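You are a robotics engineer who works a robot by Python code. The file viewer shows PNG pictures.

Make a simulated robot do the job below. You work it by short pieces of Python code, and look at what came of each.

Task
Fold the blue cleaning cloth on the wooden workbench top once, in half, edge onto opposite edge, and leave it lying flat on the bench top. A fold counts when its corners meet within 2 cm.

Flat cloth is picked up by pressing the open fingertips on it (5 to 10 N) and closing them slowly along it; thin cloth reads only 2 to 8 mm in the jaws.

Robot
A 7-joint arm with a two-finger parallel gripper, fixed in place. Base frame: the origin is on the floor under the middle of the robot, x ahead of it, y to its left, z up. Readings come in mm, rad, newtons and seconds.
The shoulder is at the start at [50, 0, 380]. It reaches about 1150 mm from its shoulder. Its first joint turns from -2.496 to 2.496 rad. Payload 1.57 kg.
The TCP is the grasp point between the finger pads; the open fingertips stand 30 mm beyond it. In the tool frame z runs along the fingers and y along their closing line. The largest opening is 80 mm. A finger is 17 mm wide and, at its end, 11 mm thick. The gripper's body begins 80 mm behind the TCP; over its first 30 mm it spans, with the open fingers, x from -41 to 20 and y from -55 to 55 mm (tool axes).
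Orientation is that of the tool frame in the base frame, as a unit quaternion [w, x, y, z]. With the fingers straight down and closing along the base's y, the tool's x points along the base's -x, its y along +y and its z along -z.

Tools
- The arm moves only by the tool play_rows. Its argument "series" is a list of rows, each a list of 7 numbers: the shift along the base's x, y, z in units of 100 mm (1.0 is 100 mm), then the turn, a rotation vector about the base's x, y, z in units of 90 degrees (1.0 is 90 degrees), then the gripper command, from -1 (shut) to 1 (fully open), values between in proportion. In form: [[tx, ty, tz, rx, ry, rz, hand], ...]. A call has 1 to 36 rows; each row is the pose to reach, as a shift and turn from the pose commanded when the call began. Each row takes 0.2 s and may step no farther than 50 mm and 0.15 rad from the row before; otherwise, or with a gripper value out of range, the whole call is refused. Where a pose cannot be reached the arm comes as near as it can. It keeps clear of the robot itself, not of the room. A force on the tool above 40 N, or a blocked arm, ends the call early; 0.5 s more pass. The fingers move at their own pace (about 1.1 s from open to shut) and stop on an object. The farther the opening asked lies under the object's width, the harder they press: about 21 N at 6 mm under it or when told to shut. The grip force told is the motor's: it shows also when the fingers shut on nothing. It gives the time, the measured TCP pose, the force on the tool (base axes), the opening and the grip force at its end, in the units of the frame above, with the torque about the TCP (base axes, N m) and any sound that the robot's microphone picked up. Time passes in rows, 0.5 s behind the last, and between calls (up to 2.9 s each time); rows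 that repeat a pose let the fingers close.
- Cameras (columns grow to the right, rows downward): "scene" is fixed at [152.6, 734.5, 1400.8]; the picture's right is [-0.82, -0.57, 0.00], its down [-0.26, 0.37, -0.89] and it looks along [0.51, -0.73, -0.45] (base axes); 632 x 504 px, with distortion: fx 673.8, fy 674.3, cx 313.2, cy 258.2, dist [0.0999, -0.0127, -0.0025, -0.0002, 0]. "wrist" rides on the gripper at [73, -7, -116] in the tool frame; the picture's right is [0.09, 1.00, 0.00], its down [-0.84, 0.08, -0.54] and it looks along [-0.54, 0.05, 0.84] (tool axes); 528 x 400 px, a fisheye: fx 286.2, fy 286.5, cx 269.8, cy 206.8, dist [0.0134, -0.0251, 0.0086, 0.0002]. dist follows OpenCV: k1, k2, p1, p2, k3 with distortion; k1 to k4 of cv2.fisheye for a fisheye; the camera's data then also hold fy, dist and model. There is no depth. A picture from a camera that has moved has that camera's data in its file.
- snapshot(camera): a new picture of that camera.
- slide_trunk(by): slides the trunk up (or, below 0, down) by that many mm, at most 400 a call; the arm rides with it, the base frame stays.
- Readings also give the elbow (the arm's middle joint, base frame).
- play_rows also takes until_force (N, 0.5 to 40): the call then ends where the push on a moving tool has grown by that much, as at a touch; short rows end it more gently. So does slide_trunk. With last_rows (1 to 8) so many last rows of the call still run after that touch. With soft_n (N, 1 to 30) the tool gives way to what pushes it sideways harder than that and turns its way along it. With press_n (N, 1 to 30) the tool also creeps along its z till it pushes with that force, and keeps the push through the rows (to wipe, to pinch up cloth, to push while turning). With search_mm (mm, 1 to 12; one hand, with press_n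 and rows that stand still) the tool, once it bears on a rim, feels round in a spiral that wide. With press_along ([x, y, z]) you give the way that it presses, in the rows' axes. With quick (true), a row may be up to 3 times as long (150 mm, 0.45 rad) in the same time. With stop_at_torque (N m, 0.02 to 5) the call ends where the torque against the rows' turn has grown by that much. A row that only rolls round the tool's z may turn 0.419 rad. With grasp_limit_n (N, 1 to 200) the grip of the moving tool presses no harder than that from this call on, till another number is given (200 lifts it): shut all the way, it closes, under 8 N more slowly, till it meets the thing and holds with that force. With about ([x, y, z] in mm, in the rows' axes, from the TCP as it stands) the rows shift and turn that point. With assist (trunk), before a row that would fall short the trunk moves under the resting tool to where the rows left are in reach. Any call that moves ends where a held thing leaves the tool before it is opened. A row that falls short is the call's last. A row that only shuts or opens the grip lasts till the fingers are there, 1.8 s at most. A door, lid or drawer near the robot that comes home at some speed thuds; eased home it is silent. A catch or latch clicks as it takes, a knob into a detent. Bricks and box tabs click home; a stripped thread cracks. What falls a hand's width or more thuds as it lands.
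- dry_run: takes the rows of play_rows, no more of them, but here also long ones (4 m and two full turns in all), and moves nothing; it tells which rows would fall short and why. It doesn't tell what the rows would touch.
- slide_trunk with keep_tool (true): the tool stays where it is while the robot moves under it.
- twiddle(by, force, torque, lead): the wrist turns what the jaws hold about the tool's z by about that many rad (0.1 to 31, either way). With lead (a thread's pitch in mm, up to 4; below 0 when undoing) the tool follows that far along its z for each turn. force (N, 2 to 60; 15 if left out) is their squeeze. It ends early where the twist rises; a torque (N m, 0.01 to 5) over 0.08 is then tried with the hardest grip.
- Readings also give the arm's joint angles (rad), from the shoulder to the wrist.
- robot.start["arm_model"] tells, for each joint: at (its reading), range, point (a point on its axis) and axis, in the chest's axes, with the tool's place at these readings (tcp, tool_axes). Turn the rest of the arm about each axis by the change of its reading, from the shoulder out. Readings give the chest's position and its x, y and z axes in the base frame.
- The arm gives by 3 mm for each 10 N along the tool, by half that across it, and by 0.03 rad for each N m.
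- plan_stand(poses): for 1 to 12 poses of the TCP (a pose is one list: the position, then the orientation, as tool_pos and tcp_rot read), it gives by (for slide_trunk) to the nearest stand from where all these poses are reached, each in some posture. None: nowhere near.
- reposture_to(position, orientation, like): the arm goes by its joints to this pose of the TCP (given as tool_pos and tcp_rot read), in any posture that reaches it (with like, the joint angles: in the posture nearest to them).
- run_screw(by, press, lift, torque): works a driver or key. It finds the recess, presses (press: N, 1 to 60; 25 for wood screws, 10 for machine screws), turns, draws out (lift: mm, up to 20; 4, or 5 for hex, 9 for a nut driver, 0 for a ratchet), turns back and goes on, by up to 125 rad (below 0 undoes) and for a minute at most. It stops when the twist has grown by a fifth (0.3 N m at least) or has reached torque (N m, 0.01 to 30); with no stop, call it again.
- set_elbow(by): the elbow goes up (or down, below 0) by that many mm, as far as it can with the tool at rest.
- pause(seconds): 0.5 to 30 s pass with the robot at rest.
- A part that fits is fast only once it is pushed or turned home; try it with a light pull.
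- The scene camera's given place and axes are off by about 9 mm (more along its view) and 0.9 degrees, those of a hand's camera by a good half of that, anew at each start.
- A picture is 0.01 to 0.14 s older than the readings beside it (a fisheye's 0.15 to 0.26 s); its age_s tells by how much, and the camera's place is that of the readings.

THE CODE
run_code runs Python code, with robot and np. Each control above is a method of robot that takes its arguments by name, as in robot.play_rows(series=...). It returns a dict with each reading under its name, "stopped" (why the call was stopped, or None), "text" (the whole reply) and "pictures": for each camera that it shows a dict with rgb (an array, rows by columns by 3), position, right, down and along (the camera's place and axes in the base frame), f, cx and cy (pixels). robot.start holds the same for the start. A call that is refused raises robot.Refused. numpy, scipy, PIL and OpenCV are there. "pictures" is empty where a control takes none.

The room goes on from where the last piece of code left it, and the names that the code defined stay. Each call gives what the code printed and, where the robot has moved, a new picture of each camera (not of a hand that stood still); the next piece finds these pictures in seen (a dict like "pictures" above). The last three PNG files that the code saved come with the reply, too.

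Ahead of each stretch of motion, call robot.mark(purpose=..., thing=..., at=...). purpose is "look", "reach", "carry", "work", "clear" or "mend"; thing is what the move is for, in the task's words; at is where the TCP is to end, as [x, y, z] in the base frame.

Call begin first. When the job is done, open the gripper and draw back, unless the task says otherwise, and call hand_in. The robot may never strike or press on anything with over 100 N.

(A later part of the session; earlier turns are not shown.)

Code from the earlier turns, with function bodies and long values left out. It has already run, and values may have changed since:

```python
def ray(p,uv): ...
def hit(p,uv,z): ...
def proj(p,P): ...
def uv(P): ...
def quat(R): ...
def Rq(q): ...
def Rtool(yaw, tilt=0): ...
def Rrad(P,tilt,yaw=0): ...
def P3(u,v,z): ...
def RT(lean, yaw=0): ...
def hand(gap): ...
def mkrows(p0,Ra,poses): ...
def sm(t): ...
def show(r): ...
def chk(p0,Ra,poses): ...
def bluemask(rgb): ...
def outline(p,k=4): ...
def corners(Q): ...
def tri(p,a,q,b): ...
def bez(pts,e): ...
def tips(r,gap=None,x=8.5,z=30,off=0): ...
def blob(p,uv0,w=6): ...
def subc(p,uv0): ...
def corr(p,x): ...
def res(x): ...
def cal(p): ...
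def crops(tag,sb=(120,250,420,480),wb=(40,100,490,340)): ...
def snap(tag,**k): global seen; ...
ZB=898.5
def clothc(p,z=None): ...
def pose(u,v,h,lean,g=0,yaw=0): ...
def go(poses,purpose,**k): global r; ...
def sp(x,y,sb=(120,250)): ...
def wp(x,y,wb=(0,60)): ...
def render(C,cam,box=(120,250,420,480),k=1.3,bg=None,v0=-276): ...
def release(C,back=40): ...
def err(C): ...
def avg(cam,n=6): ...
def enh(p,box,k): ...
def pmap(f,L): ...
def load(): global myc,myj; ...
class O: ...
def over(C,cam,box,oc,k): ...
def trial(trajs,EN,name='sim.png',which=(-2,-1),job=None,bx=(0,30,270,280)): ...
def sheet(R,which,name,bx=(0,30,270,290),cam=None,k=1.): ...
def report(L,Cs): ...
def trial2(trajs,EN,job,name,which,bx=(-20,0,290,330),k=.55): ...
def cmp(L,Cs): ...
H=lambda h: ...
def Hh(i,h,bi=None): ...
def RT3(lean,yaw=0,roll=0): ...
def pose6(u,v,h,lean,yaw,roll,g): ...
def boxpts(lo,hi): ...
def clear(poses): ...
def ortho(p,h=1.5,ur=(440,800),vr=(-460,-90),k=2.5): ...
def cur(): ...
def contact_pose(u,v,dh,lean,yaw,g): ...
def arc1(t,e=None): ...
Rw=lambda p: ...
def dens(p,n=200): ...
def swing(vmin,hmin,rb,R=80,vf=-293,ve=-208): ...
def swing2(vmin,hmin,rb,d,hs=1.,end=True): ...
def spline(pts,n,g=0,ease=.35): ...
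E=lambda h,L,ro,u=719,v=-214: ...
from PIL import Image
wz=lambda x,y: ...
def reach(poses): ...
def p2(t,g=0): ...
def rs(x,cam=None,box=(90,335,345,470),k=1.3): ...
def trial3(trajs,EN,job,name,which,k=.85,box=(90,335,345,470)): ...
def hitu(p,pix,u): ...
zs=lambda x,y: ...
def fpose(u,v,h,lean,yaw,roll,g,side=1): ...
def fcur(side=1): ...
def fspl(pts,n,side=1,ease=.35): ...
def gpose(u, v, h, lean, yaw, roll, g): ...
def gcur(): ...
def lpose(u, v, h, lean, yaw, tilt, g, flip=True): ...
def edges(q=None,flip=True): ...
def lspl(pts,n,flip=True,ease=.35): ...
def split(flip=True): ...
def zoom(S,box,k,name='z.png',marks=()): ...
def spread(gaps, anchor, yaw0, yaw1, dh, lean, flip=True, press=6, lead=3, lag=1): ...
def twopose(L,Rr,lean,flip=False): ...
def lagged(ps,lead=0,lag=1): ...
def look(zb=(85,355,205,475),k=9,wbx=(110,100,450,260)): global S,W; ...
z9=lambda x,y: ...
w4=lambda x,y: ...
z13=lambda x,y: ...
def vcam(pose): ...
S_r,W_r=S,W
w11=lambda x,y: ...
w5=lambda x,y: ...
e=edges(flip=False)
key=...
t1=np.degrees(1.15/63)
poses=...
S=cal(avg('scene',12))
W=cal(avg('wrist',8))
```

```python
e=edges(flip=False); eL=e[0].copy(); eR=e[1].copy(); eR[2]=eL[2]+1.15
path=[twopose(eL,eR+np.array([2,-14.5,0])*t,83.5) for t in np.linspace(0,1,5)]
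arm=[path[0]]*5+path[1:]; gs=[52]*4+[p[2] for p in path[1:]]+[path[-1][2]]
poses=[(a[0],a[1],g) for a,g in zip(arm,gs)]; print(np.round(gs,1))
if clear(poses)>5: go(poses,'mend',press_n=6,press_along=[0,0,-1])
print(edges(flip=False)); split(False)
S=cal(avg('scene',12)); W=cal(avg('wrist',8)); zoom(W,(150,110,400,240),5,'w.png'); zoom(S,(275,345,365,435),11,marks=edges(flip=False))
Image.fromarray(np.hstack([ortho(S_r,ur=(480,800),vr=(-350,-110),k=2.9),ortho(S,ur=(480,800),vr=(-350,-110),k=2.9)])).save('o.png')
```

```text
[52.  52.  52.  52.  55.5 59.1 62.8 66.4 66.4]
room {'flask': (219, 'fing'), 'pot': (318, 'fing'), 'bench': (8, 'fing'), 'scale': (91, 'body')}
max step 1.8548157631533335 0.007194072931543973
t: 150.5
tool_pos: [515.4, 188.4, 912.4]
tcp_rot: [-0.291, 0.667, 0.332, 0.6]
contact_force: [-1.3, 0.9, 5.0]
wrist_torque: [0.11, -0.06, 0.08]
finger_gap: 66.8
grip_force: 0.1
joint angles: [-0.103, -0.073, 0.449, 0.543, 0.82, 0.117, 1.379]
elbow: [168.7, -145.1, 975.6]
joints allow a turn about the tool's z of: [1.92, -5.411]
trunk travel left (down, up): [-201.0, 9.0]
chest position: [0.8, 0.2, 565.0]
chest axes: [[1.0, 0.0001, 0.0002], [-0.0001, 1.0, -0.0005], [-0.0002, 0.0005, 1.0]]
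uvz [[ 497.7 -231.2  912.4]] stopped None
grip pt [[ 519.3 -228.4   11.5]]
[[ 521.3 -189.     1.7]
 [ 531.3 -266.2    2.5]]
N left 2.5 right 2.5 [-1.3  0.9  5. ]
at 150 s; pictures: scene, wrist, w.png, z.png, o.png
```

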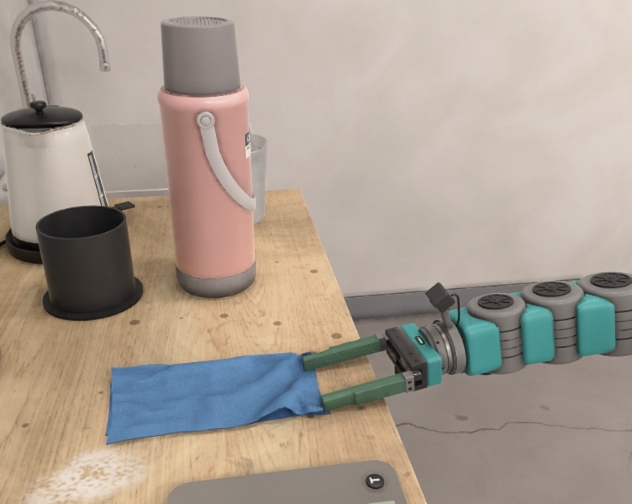

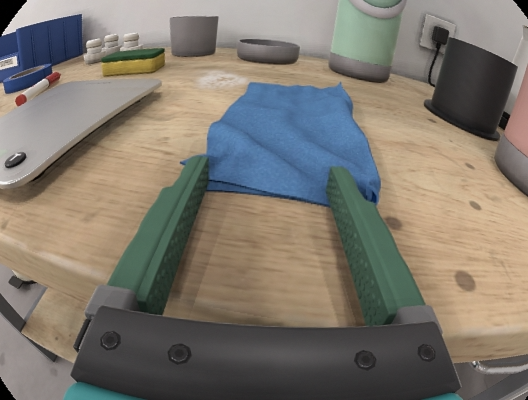

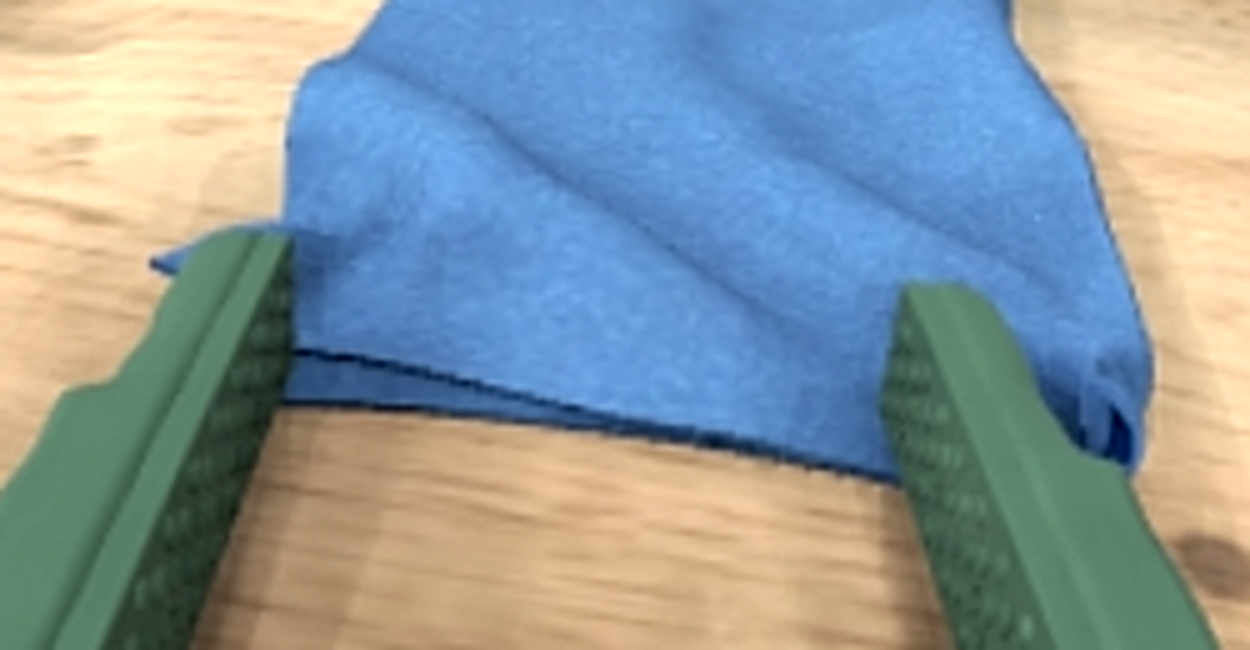

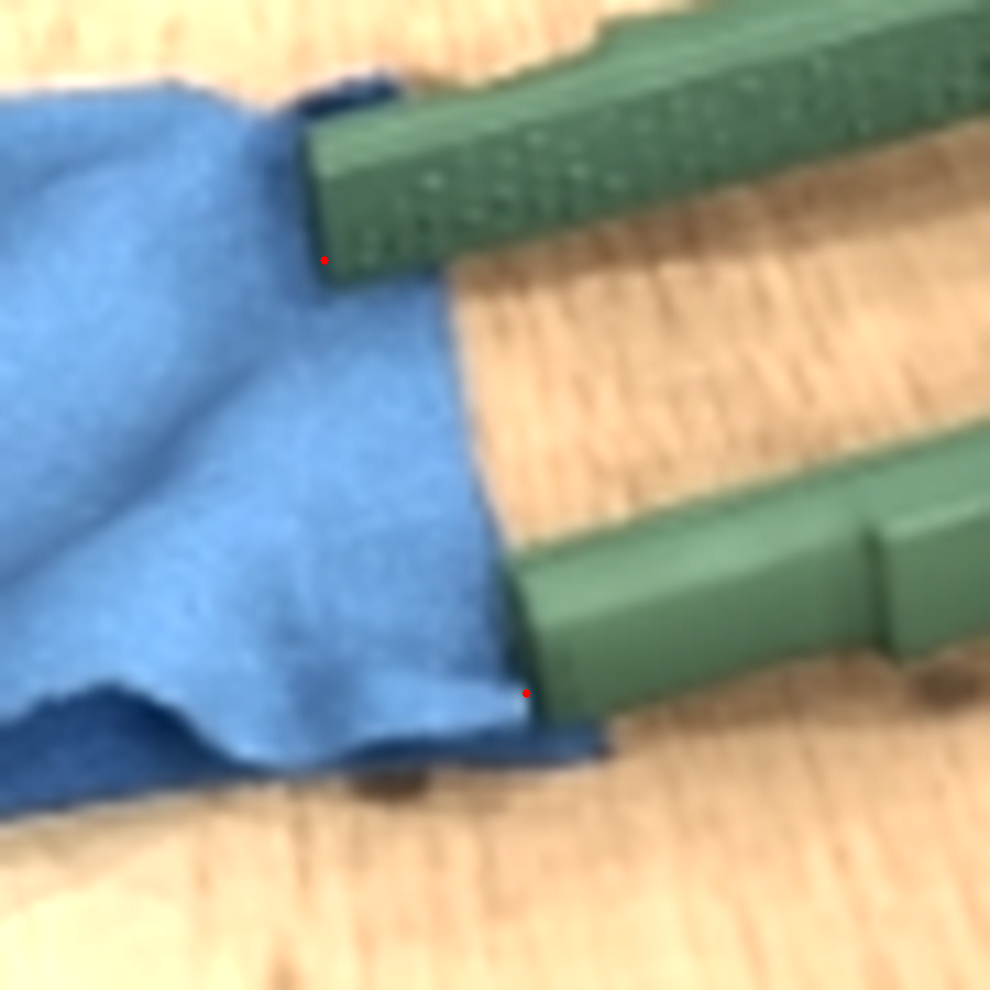

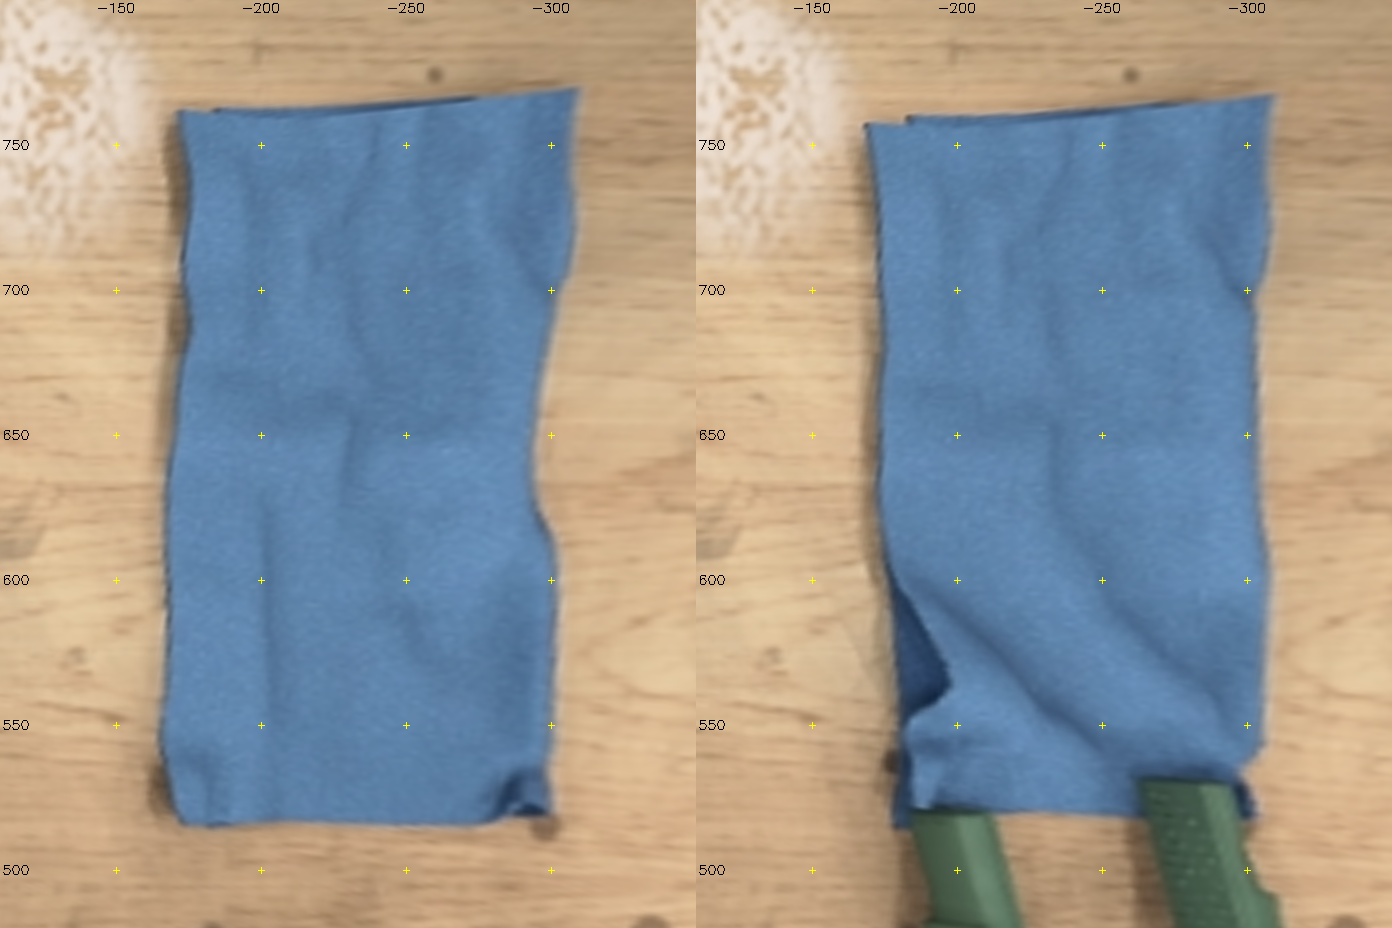

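```python
e=edges(flip=False); yw=7.4; u0,v0,h0=e[0]
first=[lpose(u0+du,v0,h0+dh,83.5,yw,t,66.5,False) for du,dh,t in ((0,3,2),(-1,4.6,5),(-5,5.4,7),(-11,7,7),(-18,10,6))]
rest=lspl([(u0-18,v0,h0+10,83.5,yw,6,66.5),(490,-176,20,80,5,3,76),(474,-152,30,76,2.5,0,80)],8,flip=False)
poses=first+rest
if clear(poses)>5: go(poses,'clear')
S=cal(avg('scene',24)); W=cal(avg('wrist',16)); S_s,W_s=S,W
zoom(W,(190,120,310,200),11,'w.png'); zoom(W,(180,30,440,220),5,'w2.png')
Image.fromarray(np.hstack([ortho(S,ur=(480,800),vr=(-350,-110),k=2.9),ortho(W,ur=(480,800),vr=(-350,-110),k=2.9)])).save('o.png')
```

```text
room {'flask': (220, 'fing'), 'pot': (319, 'fing'), 'bench': (10, 'fing'), 'scale': (55, 'fing')}
max step 7.429639066393216 0.05235987755982989
t: 153.4
tool_pos: [457.2, 177.6, 944.2]
tcp_rot: [-0.247, 0.722, 0.321, 0.561]
contact_force: [0.7, -0.5, 0.4]
wrist_torque: [0.0, -0.01, 0.0]
finger_gap: 77.8
grip_force: 0.1
joint angles: [-0.021, -0.133, 0.208, 0.538, 0.937, 0.195, 1.702]
elbow: [67.0, -82.4, 1043.4]
joints allow a turn about the tool's z of: [1.396, -6.283]
trunk travel left (down, up): [-201.0, 9.0]
chest position: [0.7, 0.4, 565.0]
chest axes: [[1.0, 0.0, 0.0003], [0.0, 1.0, -0.0009], [-0.0003, 0.0009, 1.0]]
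uvz [[ 448.9 -197.7  944.2]] stopped None
grip pt [[ 470.2 -196.7   40.2]]
at 153 s; pictures: scene, wrist, w.png, w2.png, o.png
```

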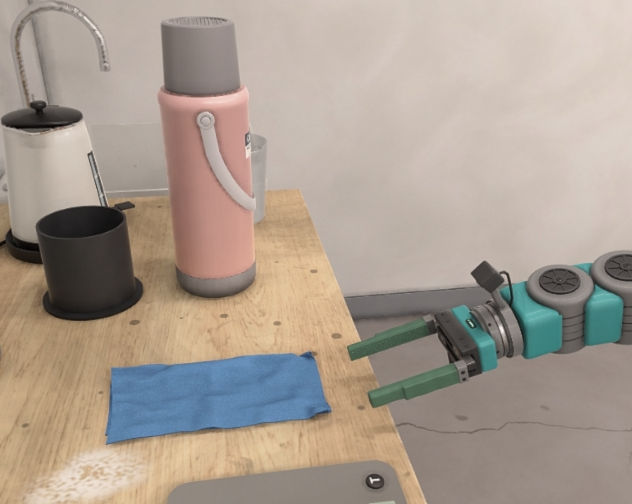

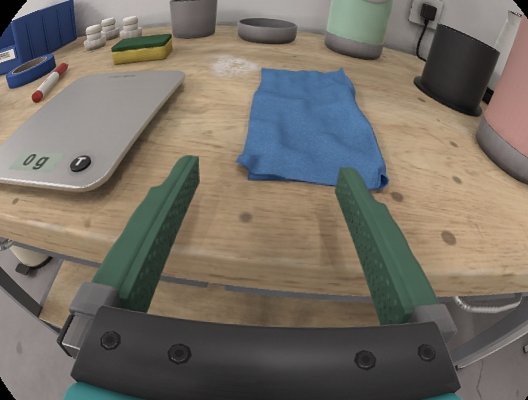

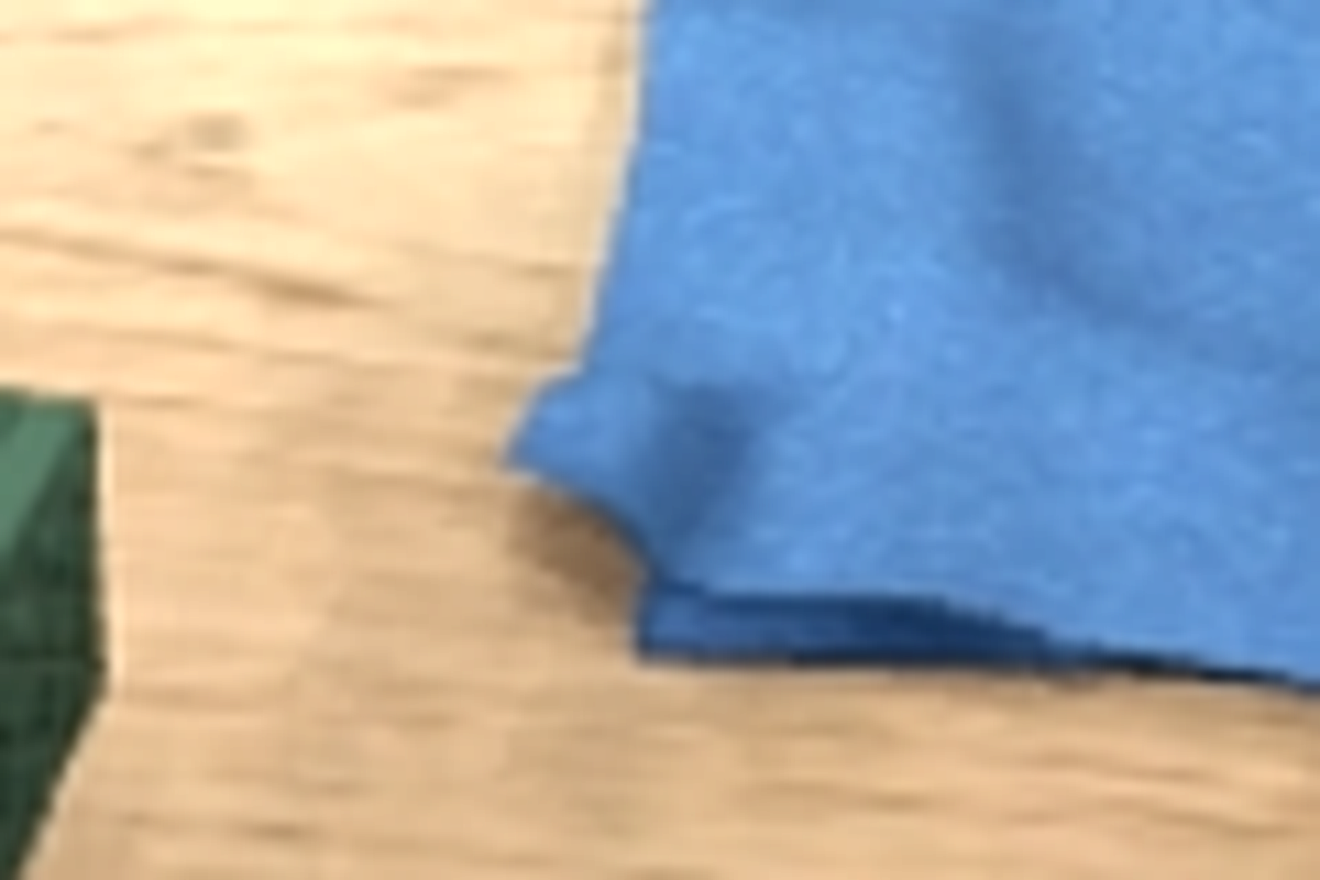

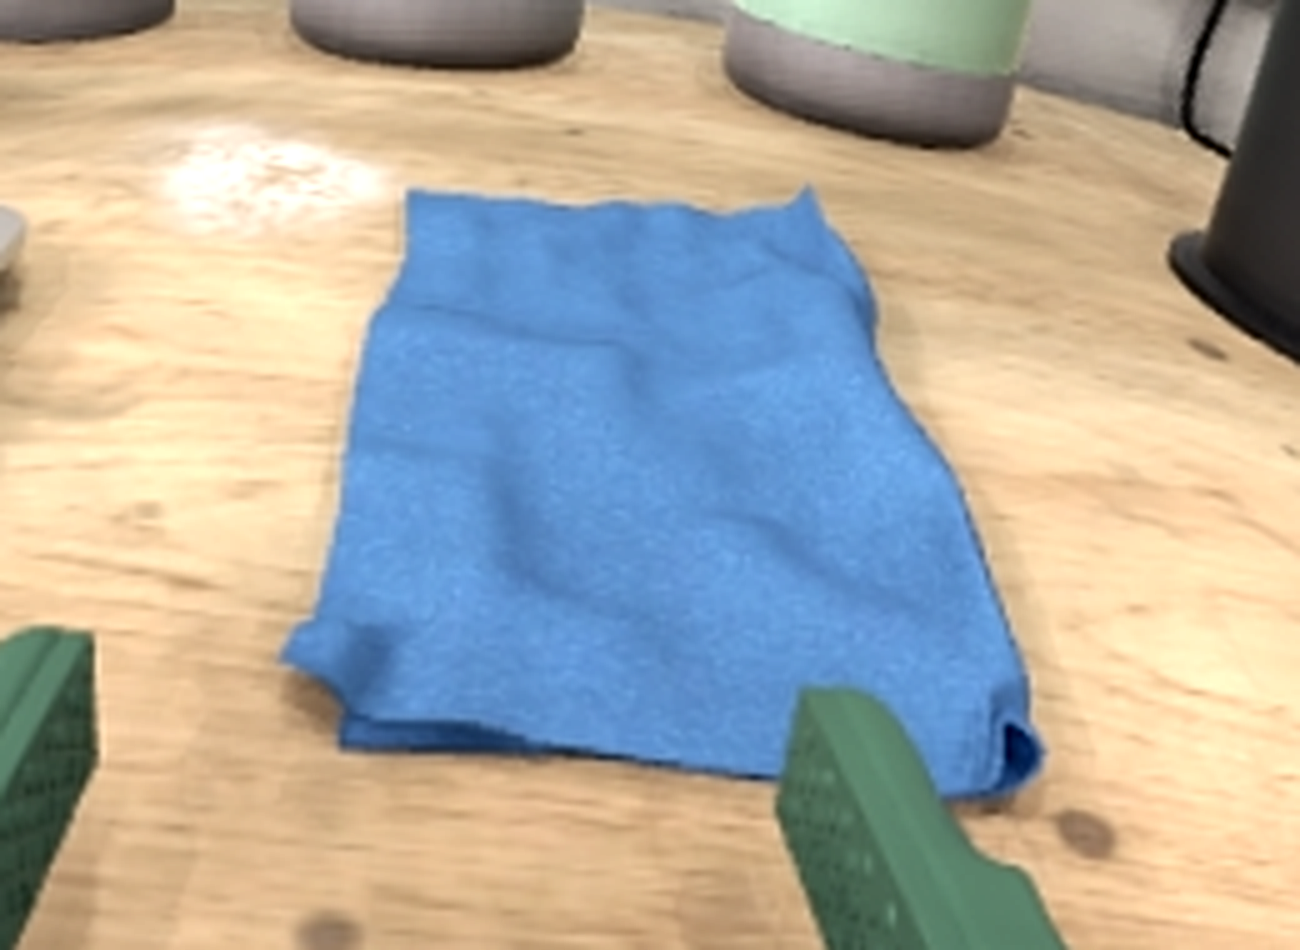

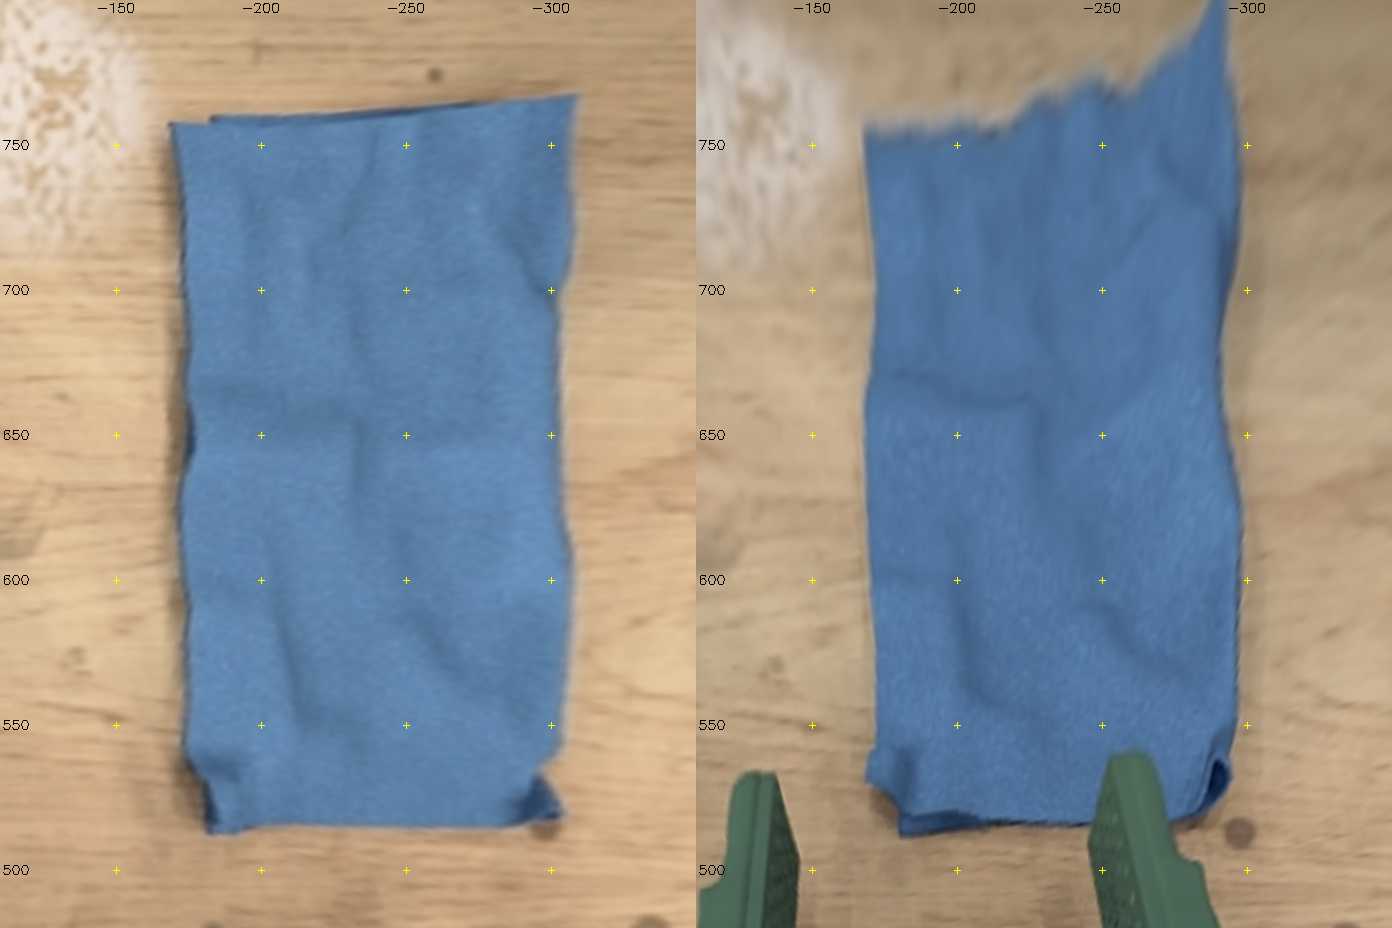

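```python
S=cal(avg('scene',40)); S_s=S
zoom(S,(305,390,345,430),24,'z.png'); zoom(S,(95,415,135,455),24,'z2.png')
print([ (h,uv(hit(W,[w11(502,465)],ZB+h))[0][:2]) for h in (8,11,14,17)]); print(uv(hit(W,[w11(637,657)],ZB+1)))
```

```text
[(8, array([ 522.3, -169.3])), (11, array([ 518.5, -169.9])), (14, array([ 514.8, -170.5])), (17, array([ 511. , -171.1]))]
[[ 512.1 -180.1  899.5]]
at 153 s; pictures: z.png, z2.png
```

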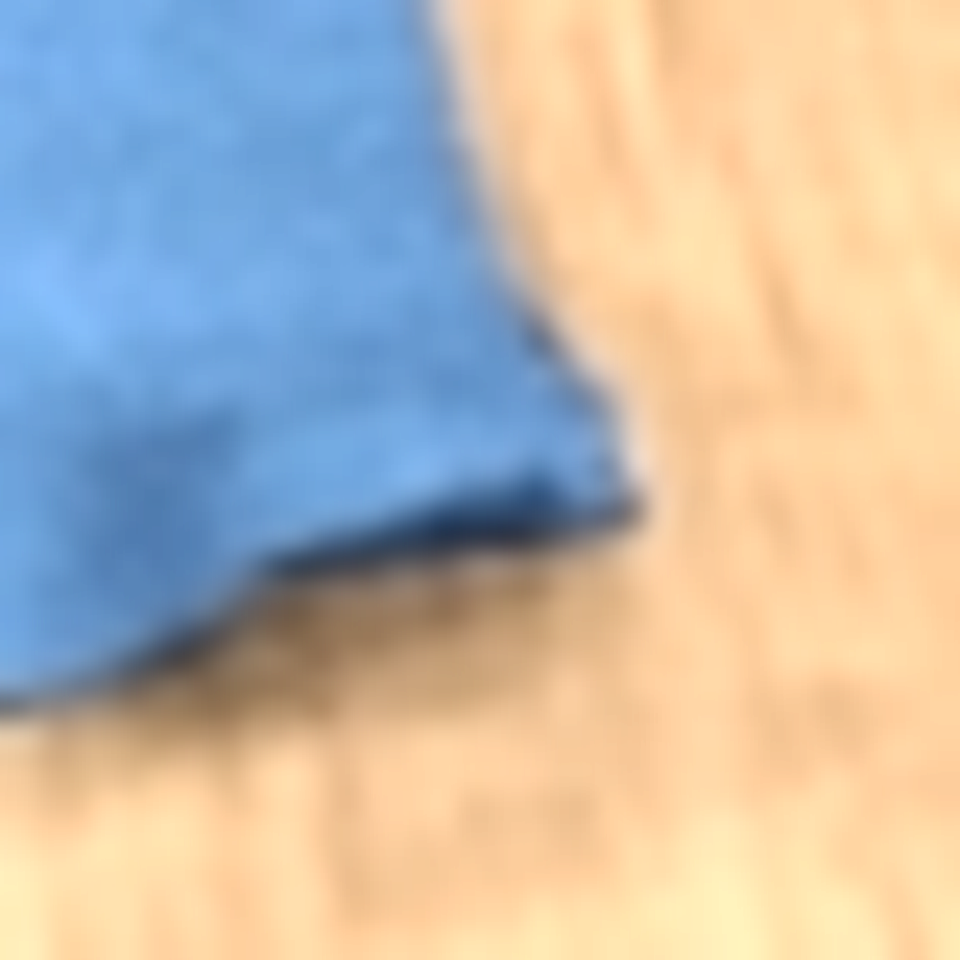

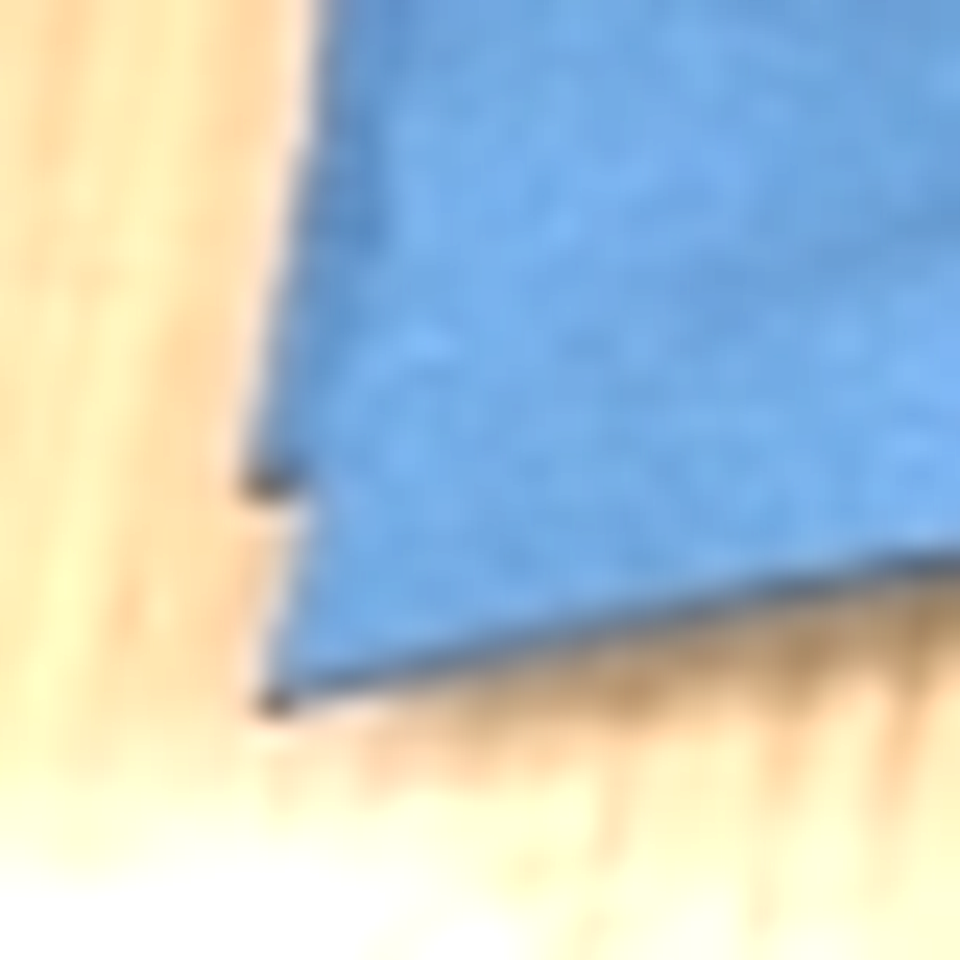

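```python
za=lambda x,y:(305+(x+.5)/24-.5,390+(y+.5)/24-.5); zb_=lambda x,y:(95+(x+.5)/24-.5,415+(y+.5)/24-.5)
a=tri(S,za(565,470),W,w11(502,465))-[0,0,ZB]; b=tri(S,za(648,512),W,w11(637,657))-[0,0,ZB]
print('near',a,b,np.linalg.norm(a.mean(0)-b.mean(0)))
a=tri(S,zb_(258,706),W,w5(407,189))-[0,0,ZB]; b=uv(hit(S,[zb_(243,490)],ZB+1.3))[0]-[0,0,ZB]
print('far',a,b,np.linalg.norm(a[0]-b), np.linalg.norm(uv(hit(S,[zb_(258,706)],ZB+1.3))[0]-[0,0,ZB]-b))
# fold height: intersect the two silhouettes of the fold's side
def sil(p,us):
    im=ortho(p,h=1.5,ur=(480,800),vr=(-350,-110),k=2.9); m=bluemask(im)>0
    return np.array([-110-np.nonzero(m[int((800-u)*2.9)])[0].max()/2.9 for u in us])
us=np.arange(550,760,25); vs=sil(S,us); vw=sil(W,us); print(us); print(vs); print(vw)
print('ridge far',tri(S,(111.3,367.6),W,w5(808,185))-[0,0,ZB])
```

```text
near [[ 518.  -171.3   13.4]
 [ 517.  -170.1   12.3]] [[ 512.2 -181.     2.4]
 [ 511.4 -180.2    1.6]] 15.70413877916765
far [[ 757.9 -168.2    1.9]
 [ 757.5 -167.4    0.8]] [ 760.4 -183.4    1.3] 15.372696138944184 14.638443244449126
[550 575 600 625 650 675 700 725 750]
[-301.7 -304.1 -305.9 -302.4 -301.4 -301.  -301.7 -306.2 -305.2]
[-295.2 -295.9 -296.6 -296.9 -292.1 -290.  -292.4 -296.2 -296.2]
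ridge far [[ 762.1 -282.5   18.9]
 [ 761.9 -281.6   17.5]]
at 153 s; pictures: none, as the robot has not moved
```

```python
c=cur()
poses=spline([(*c,76,2.5,0),(445,-197,75,72,2.5,0),(415,-197,125,66,2.5,0)],9,g=80)
if clear(poses)>8: go(poses,'clear')
S=cal(avg('scene',30)); W=cal(avg('wrist',10))
d=np.abs(S['rgb'][345:450,95:340].astype(float)-S_s['rgb'][345:450,95:340]).mean(2); print('change since last look',d.max(),d.mean())
Image.fromarray(np.hstack([ortho(S,ur=(480,800),vr=(-350,-110),k=2.9),ortho(W,ur=(480,800),vr=(-350,-110),k=2.9)])).save('o.png')
st=robot.start['pictures']['scene']['rgb']
Image.fromarray(np.hstack([st,S['rgb']])).save('cmp.png')
```

```text
room {'flask': (274, 'fing'), 'pot': (381, 'fing'), 'bench': (49, 'fing'), 'scale': (55, 'fing')}
max step 13.482938473029941 0.022794718610828872
t: 155.6
tool_pos: [420.0, 139.3, 1032.7]
tcp_rot: [-0.22, 0.768, 0.334, 0.5]
contact_force: [0.8, -0.4, -0.3]
wrist_torque: [-0.02, 0.0, -0.02]
finger_gap: 77.8
grip_force: 0.1
joint angles: [0.232, -0.127, 0.044, 0.415, 0.906, 0.415, 2.08]
elbow: [26.2, -15.8, 1088.7]
joints allow a turn about the tool's z of: [0.349, -6.283]
trunk travel left (down, up): [-201.0, 9.0]
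chest position: [0.7, 0.5, 565.0]
chest axes: [[1.0, 0.0, 0.0004], [0.0, 1.0, -0.001], [-0.0004, 0.001, 1.0]]
uvz [[ 395.5 -198.5 1032.7]] stopped None
grip pt [[ 415.6 -197.7  125.3]]
change since last look 19.333333333333332 1.3705474570780694
at 156 s; pictures: scene, wrist, o.png, cmp.png
```

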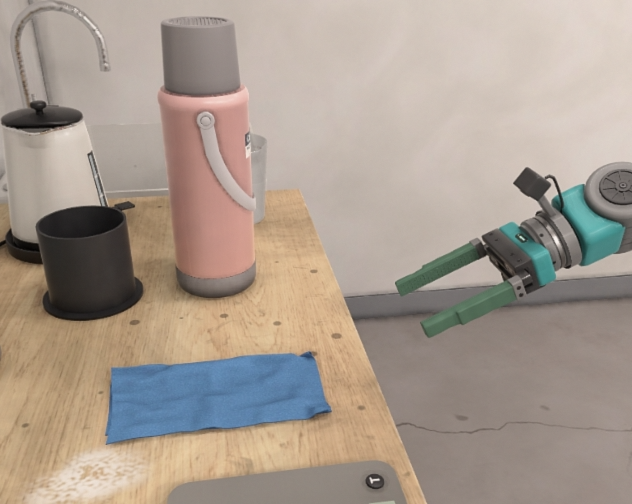

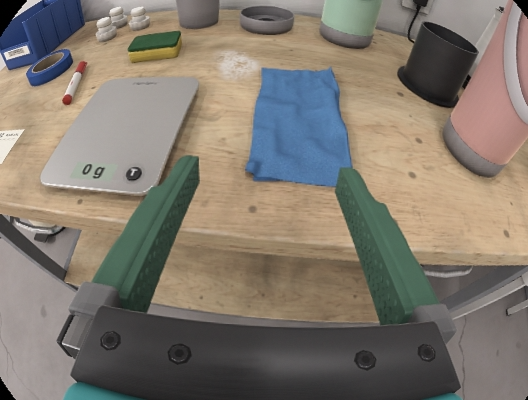

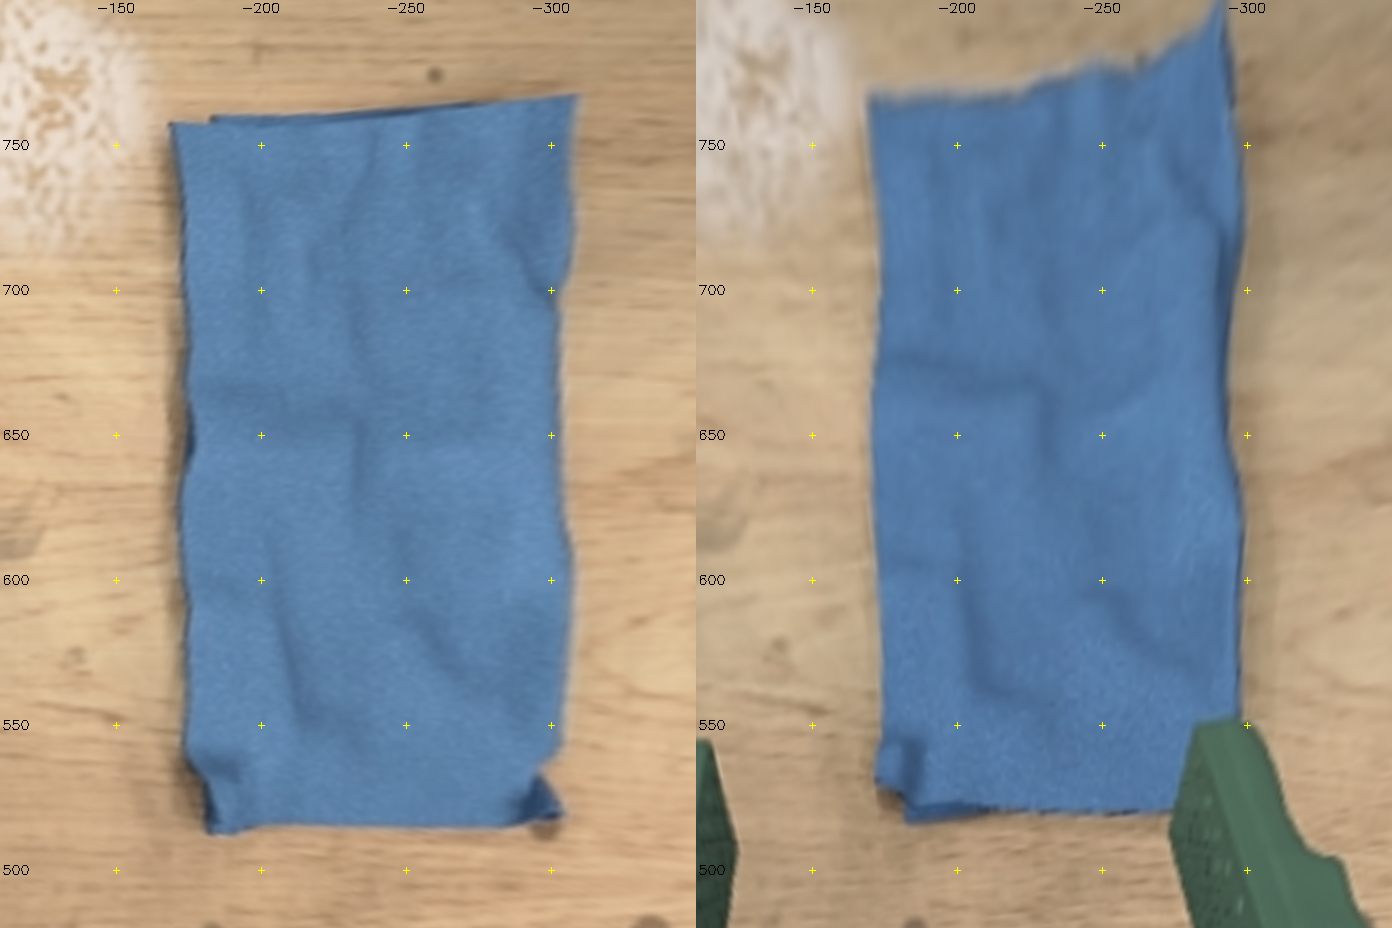

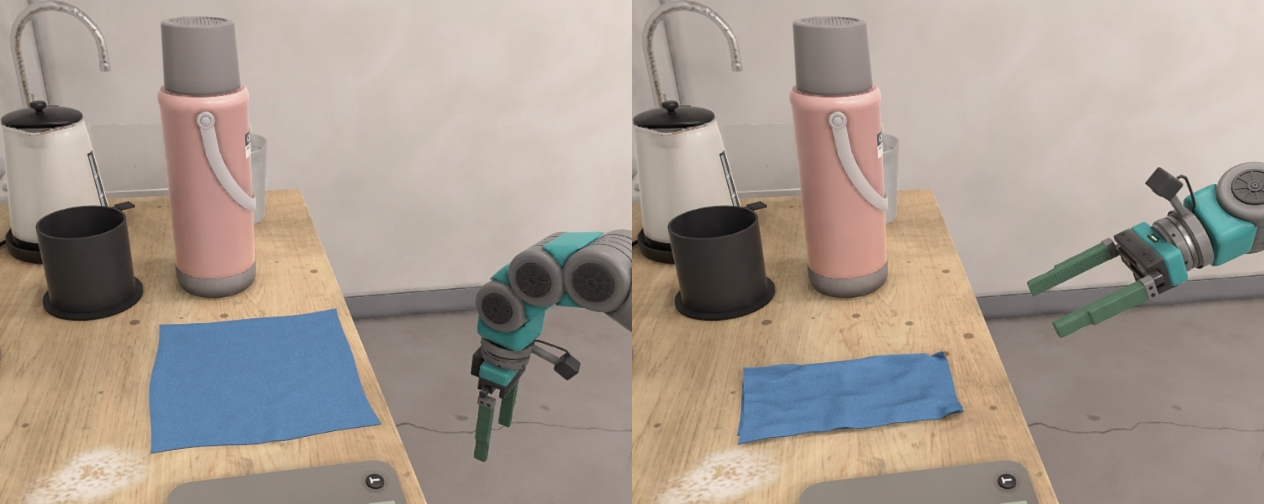

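```python
from PIL import Image
r = robot.snapshot(camera="scene")
p = r["pictures"]["scene"]
Image.fromarray(np.asarray(p["rgb"]).astype(np.uint8)).resize((1264,1008), Image.LANCZOS).save("final_scene.png")
r2 = robot.snapshot(camera="wrist")
p2 = r2["pictures"]["wrist"]
Image.fromarray(np.asarray(p2["rgb"]).astype(np.uint8)).resize((1056,800), Image.LANCZOS).save("final_wrist.png")
print(r2["text"][:800])
```

```text
taken
at 156 s; pictures: final_scene.png, final_wrist.png
```

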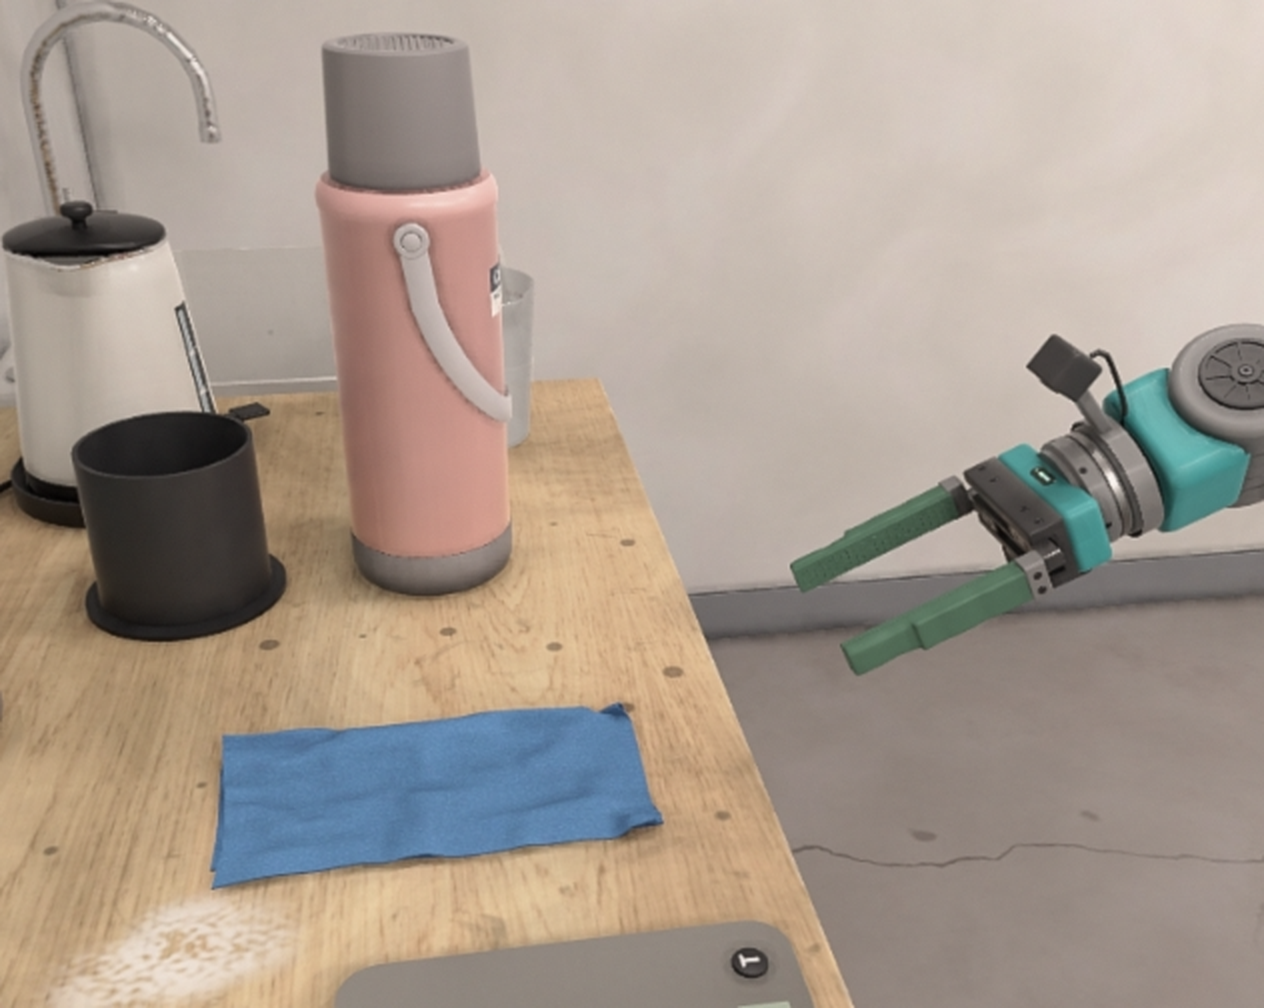

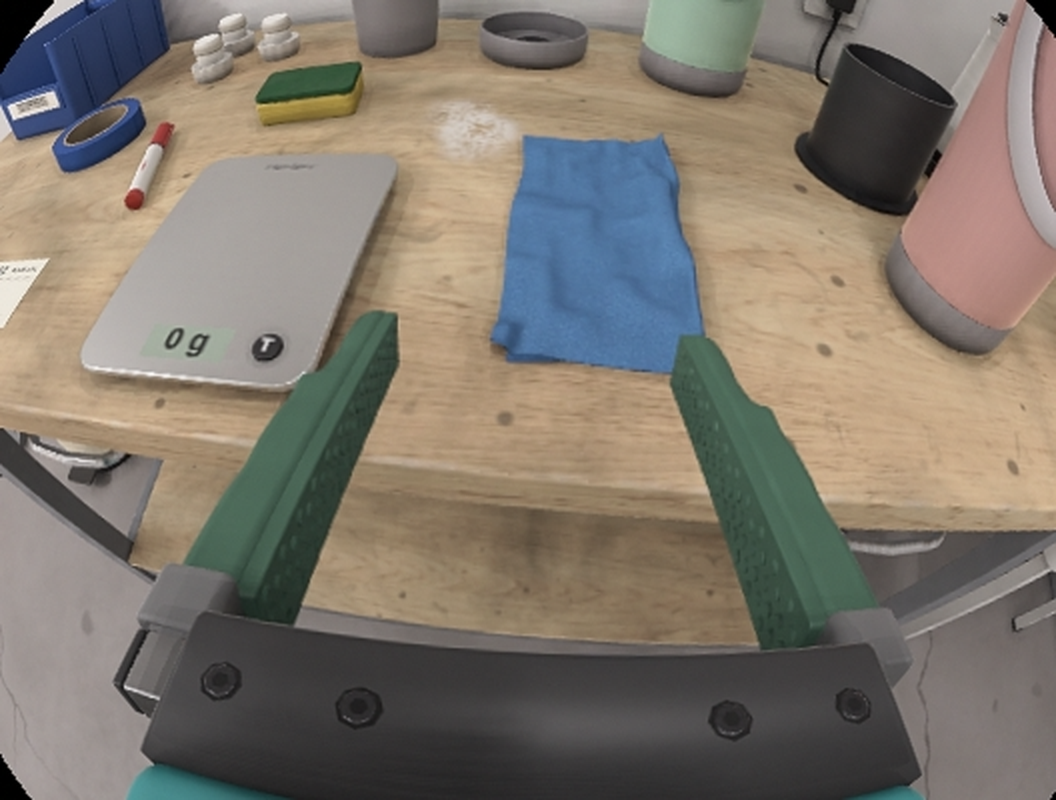

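Request:
hand_in()

```text
Handed in.
```

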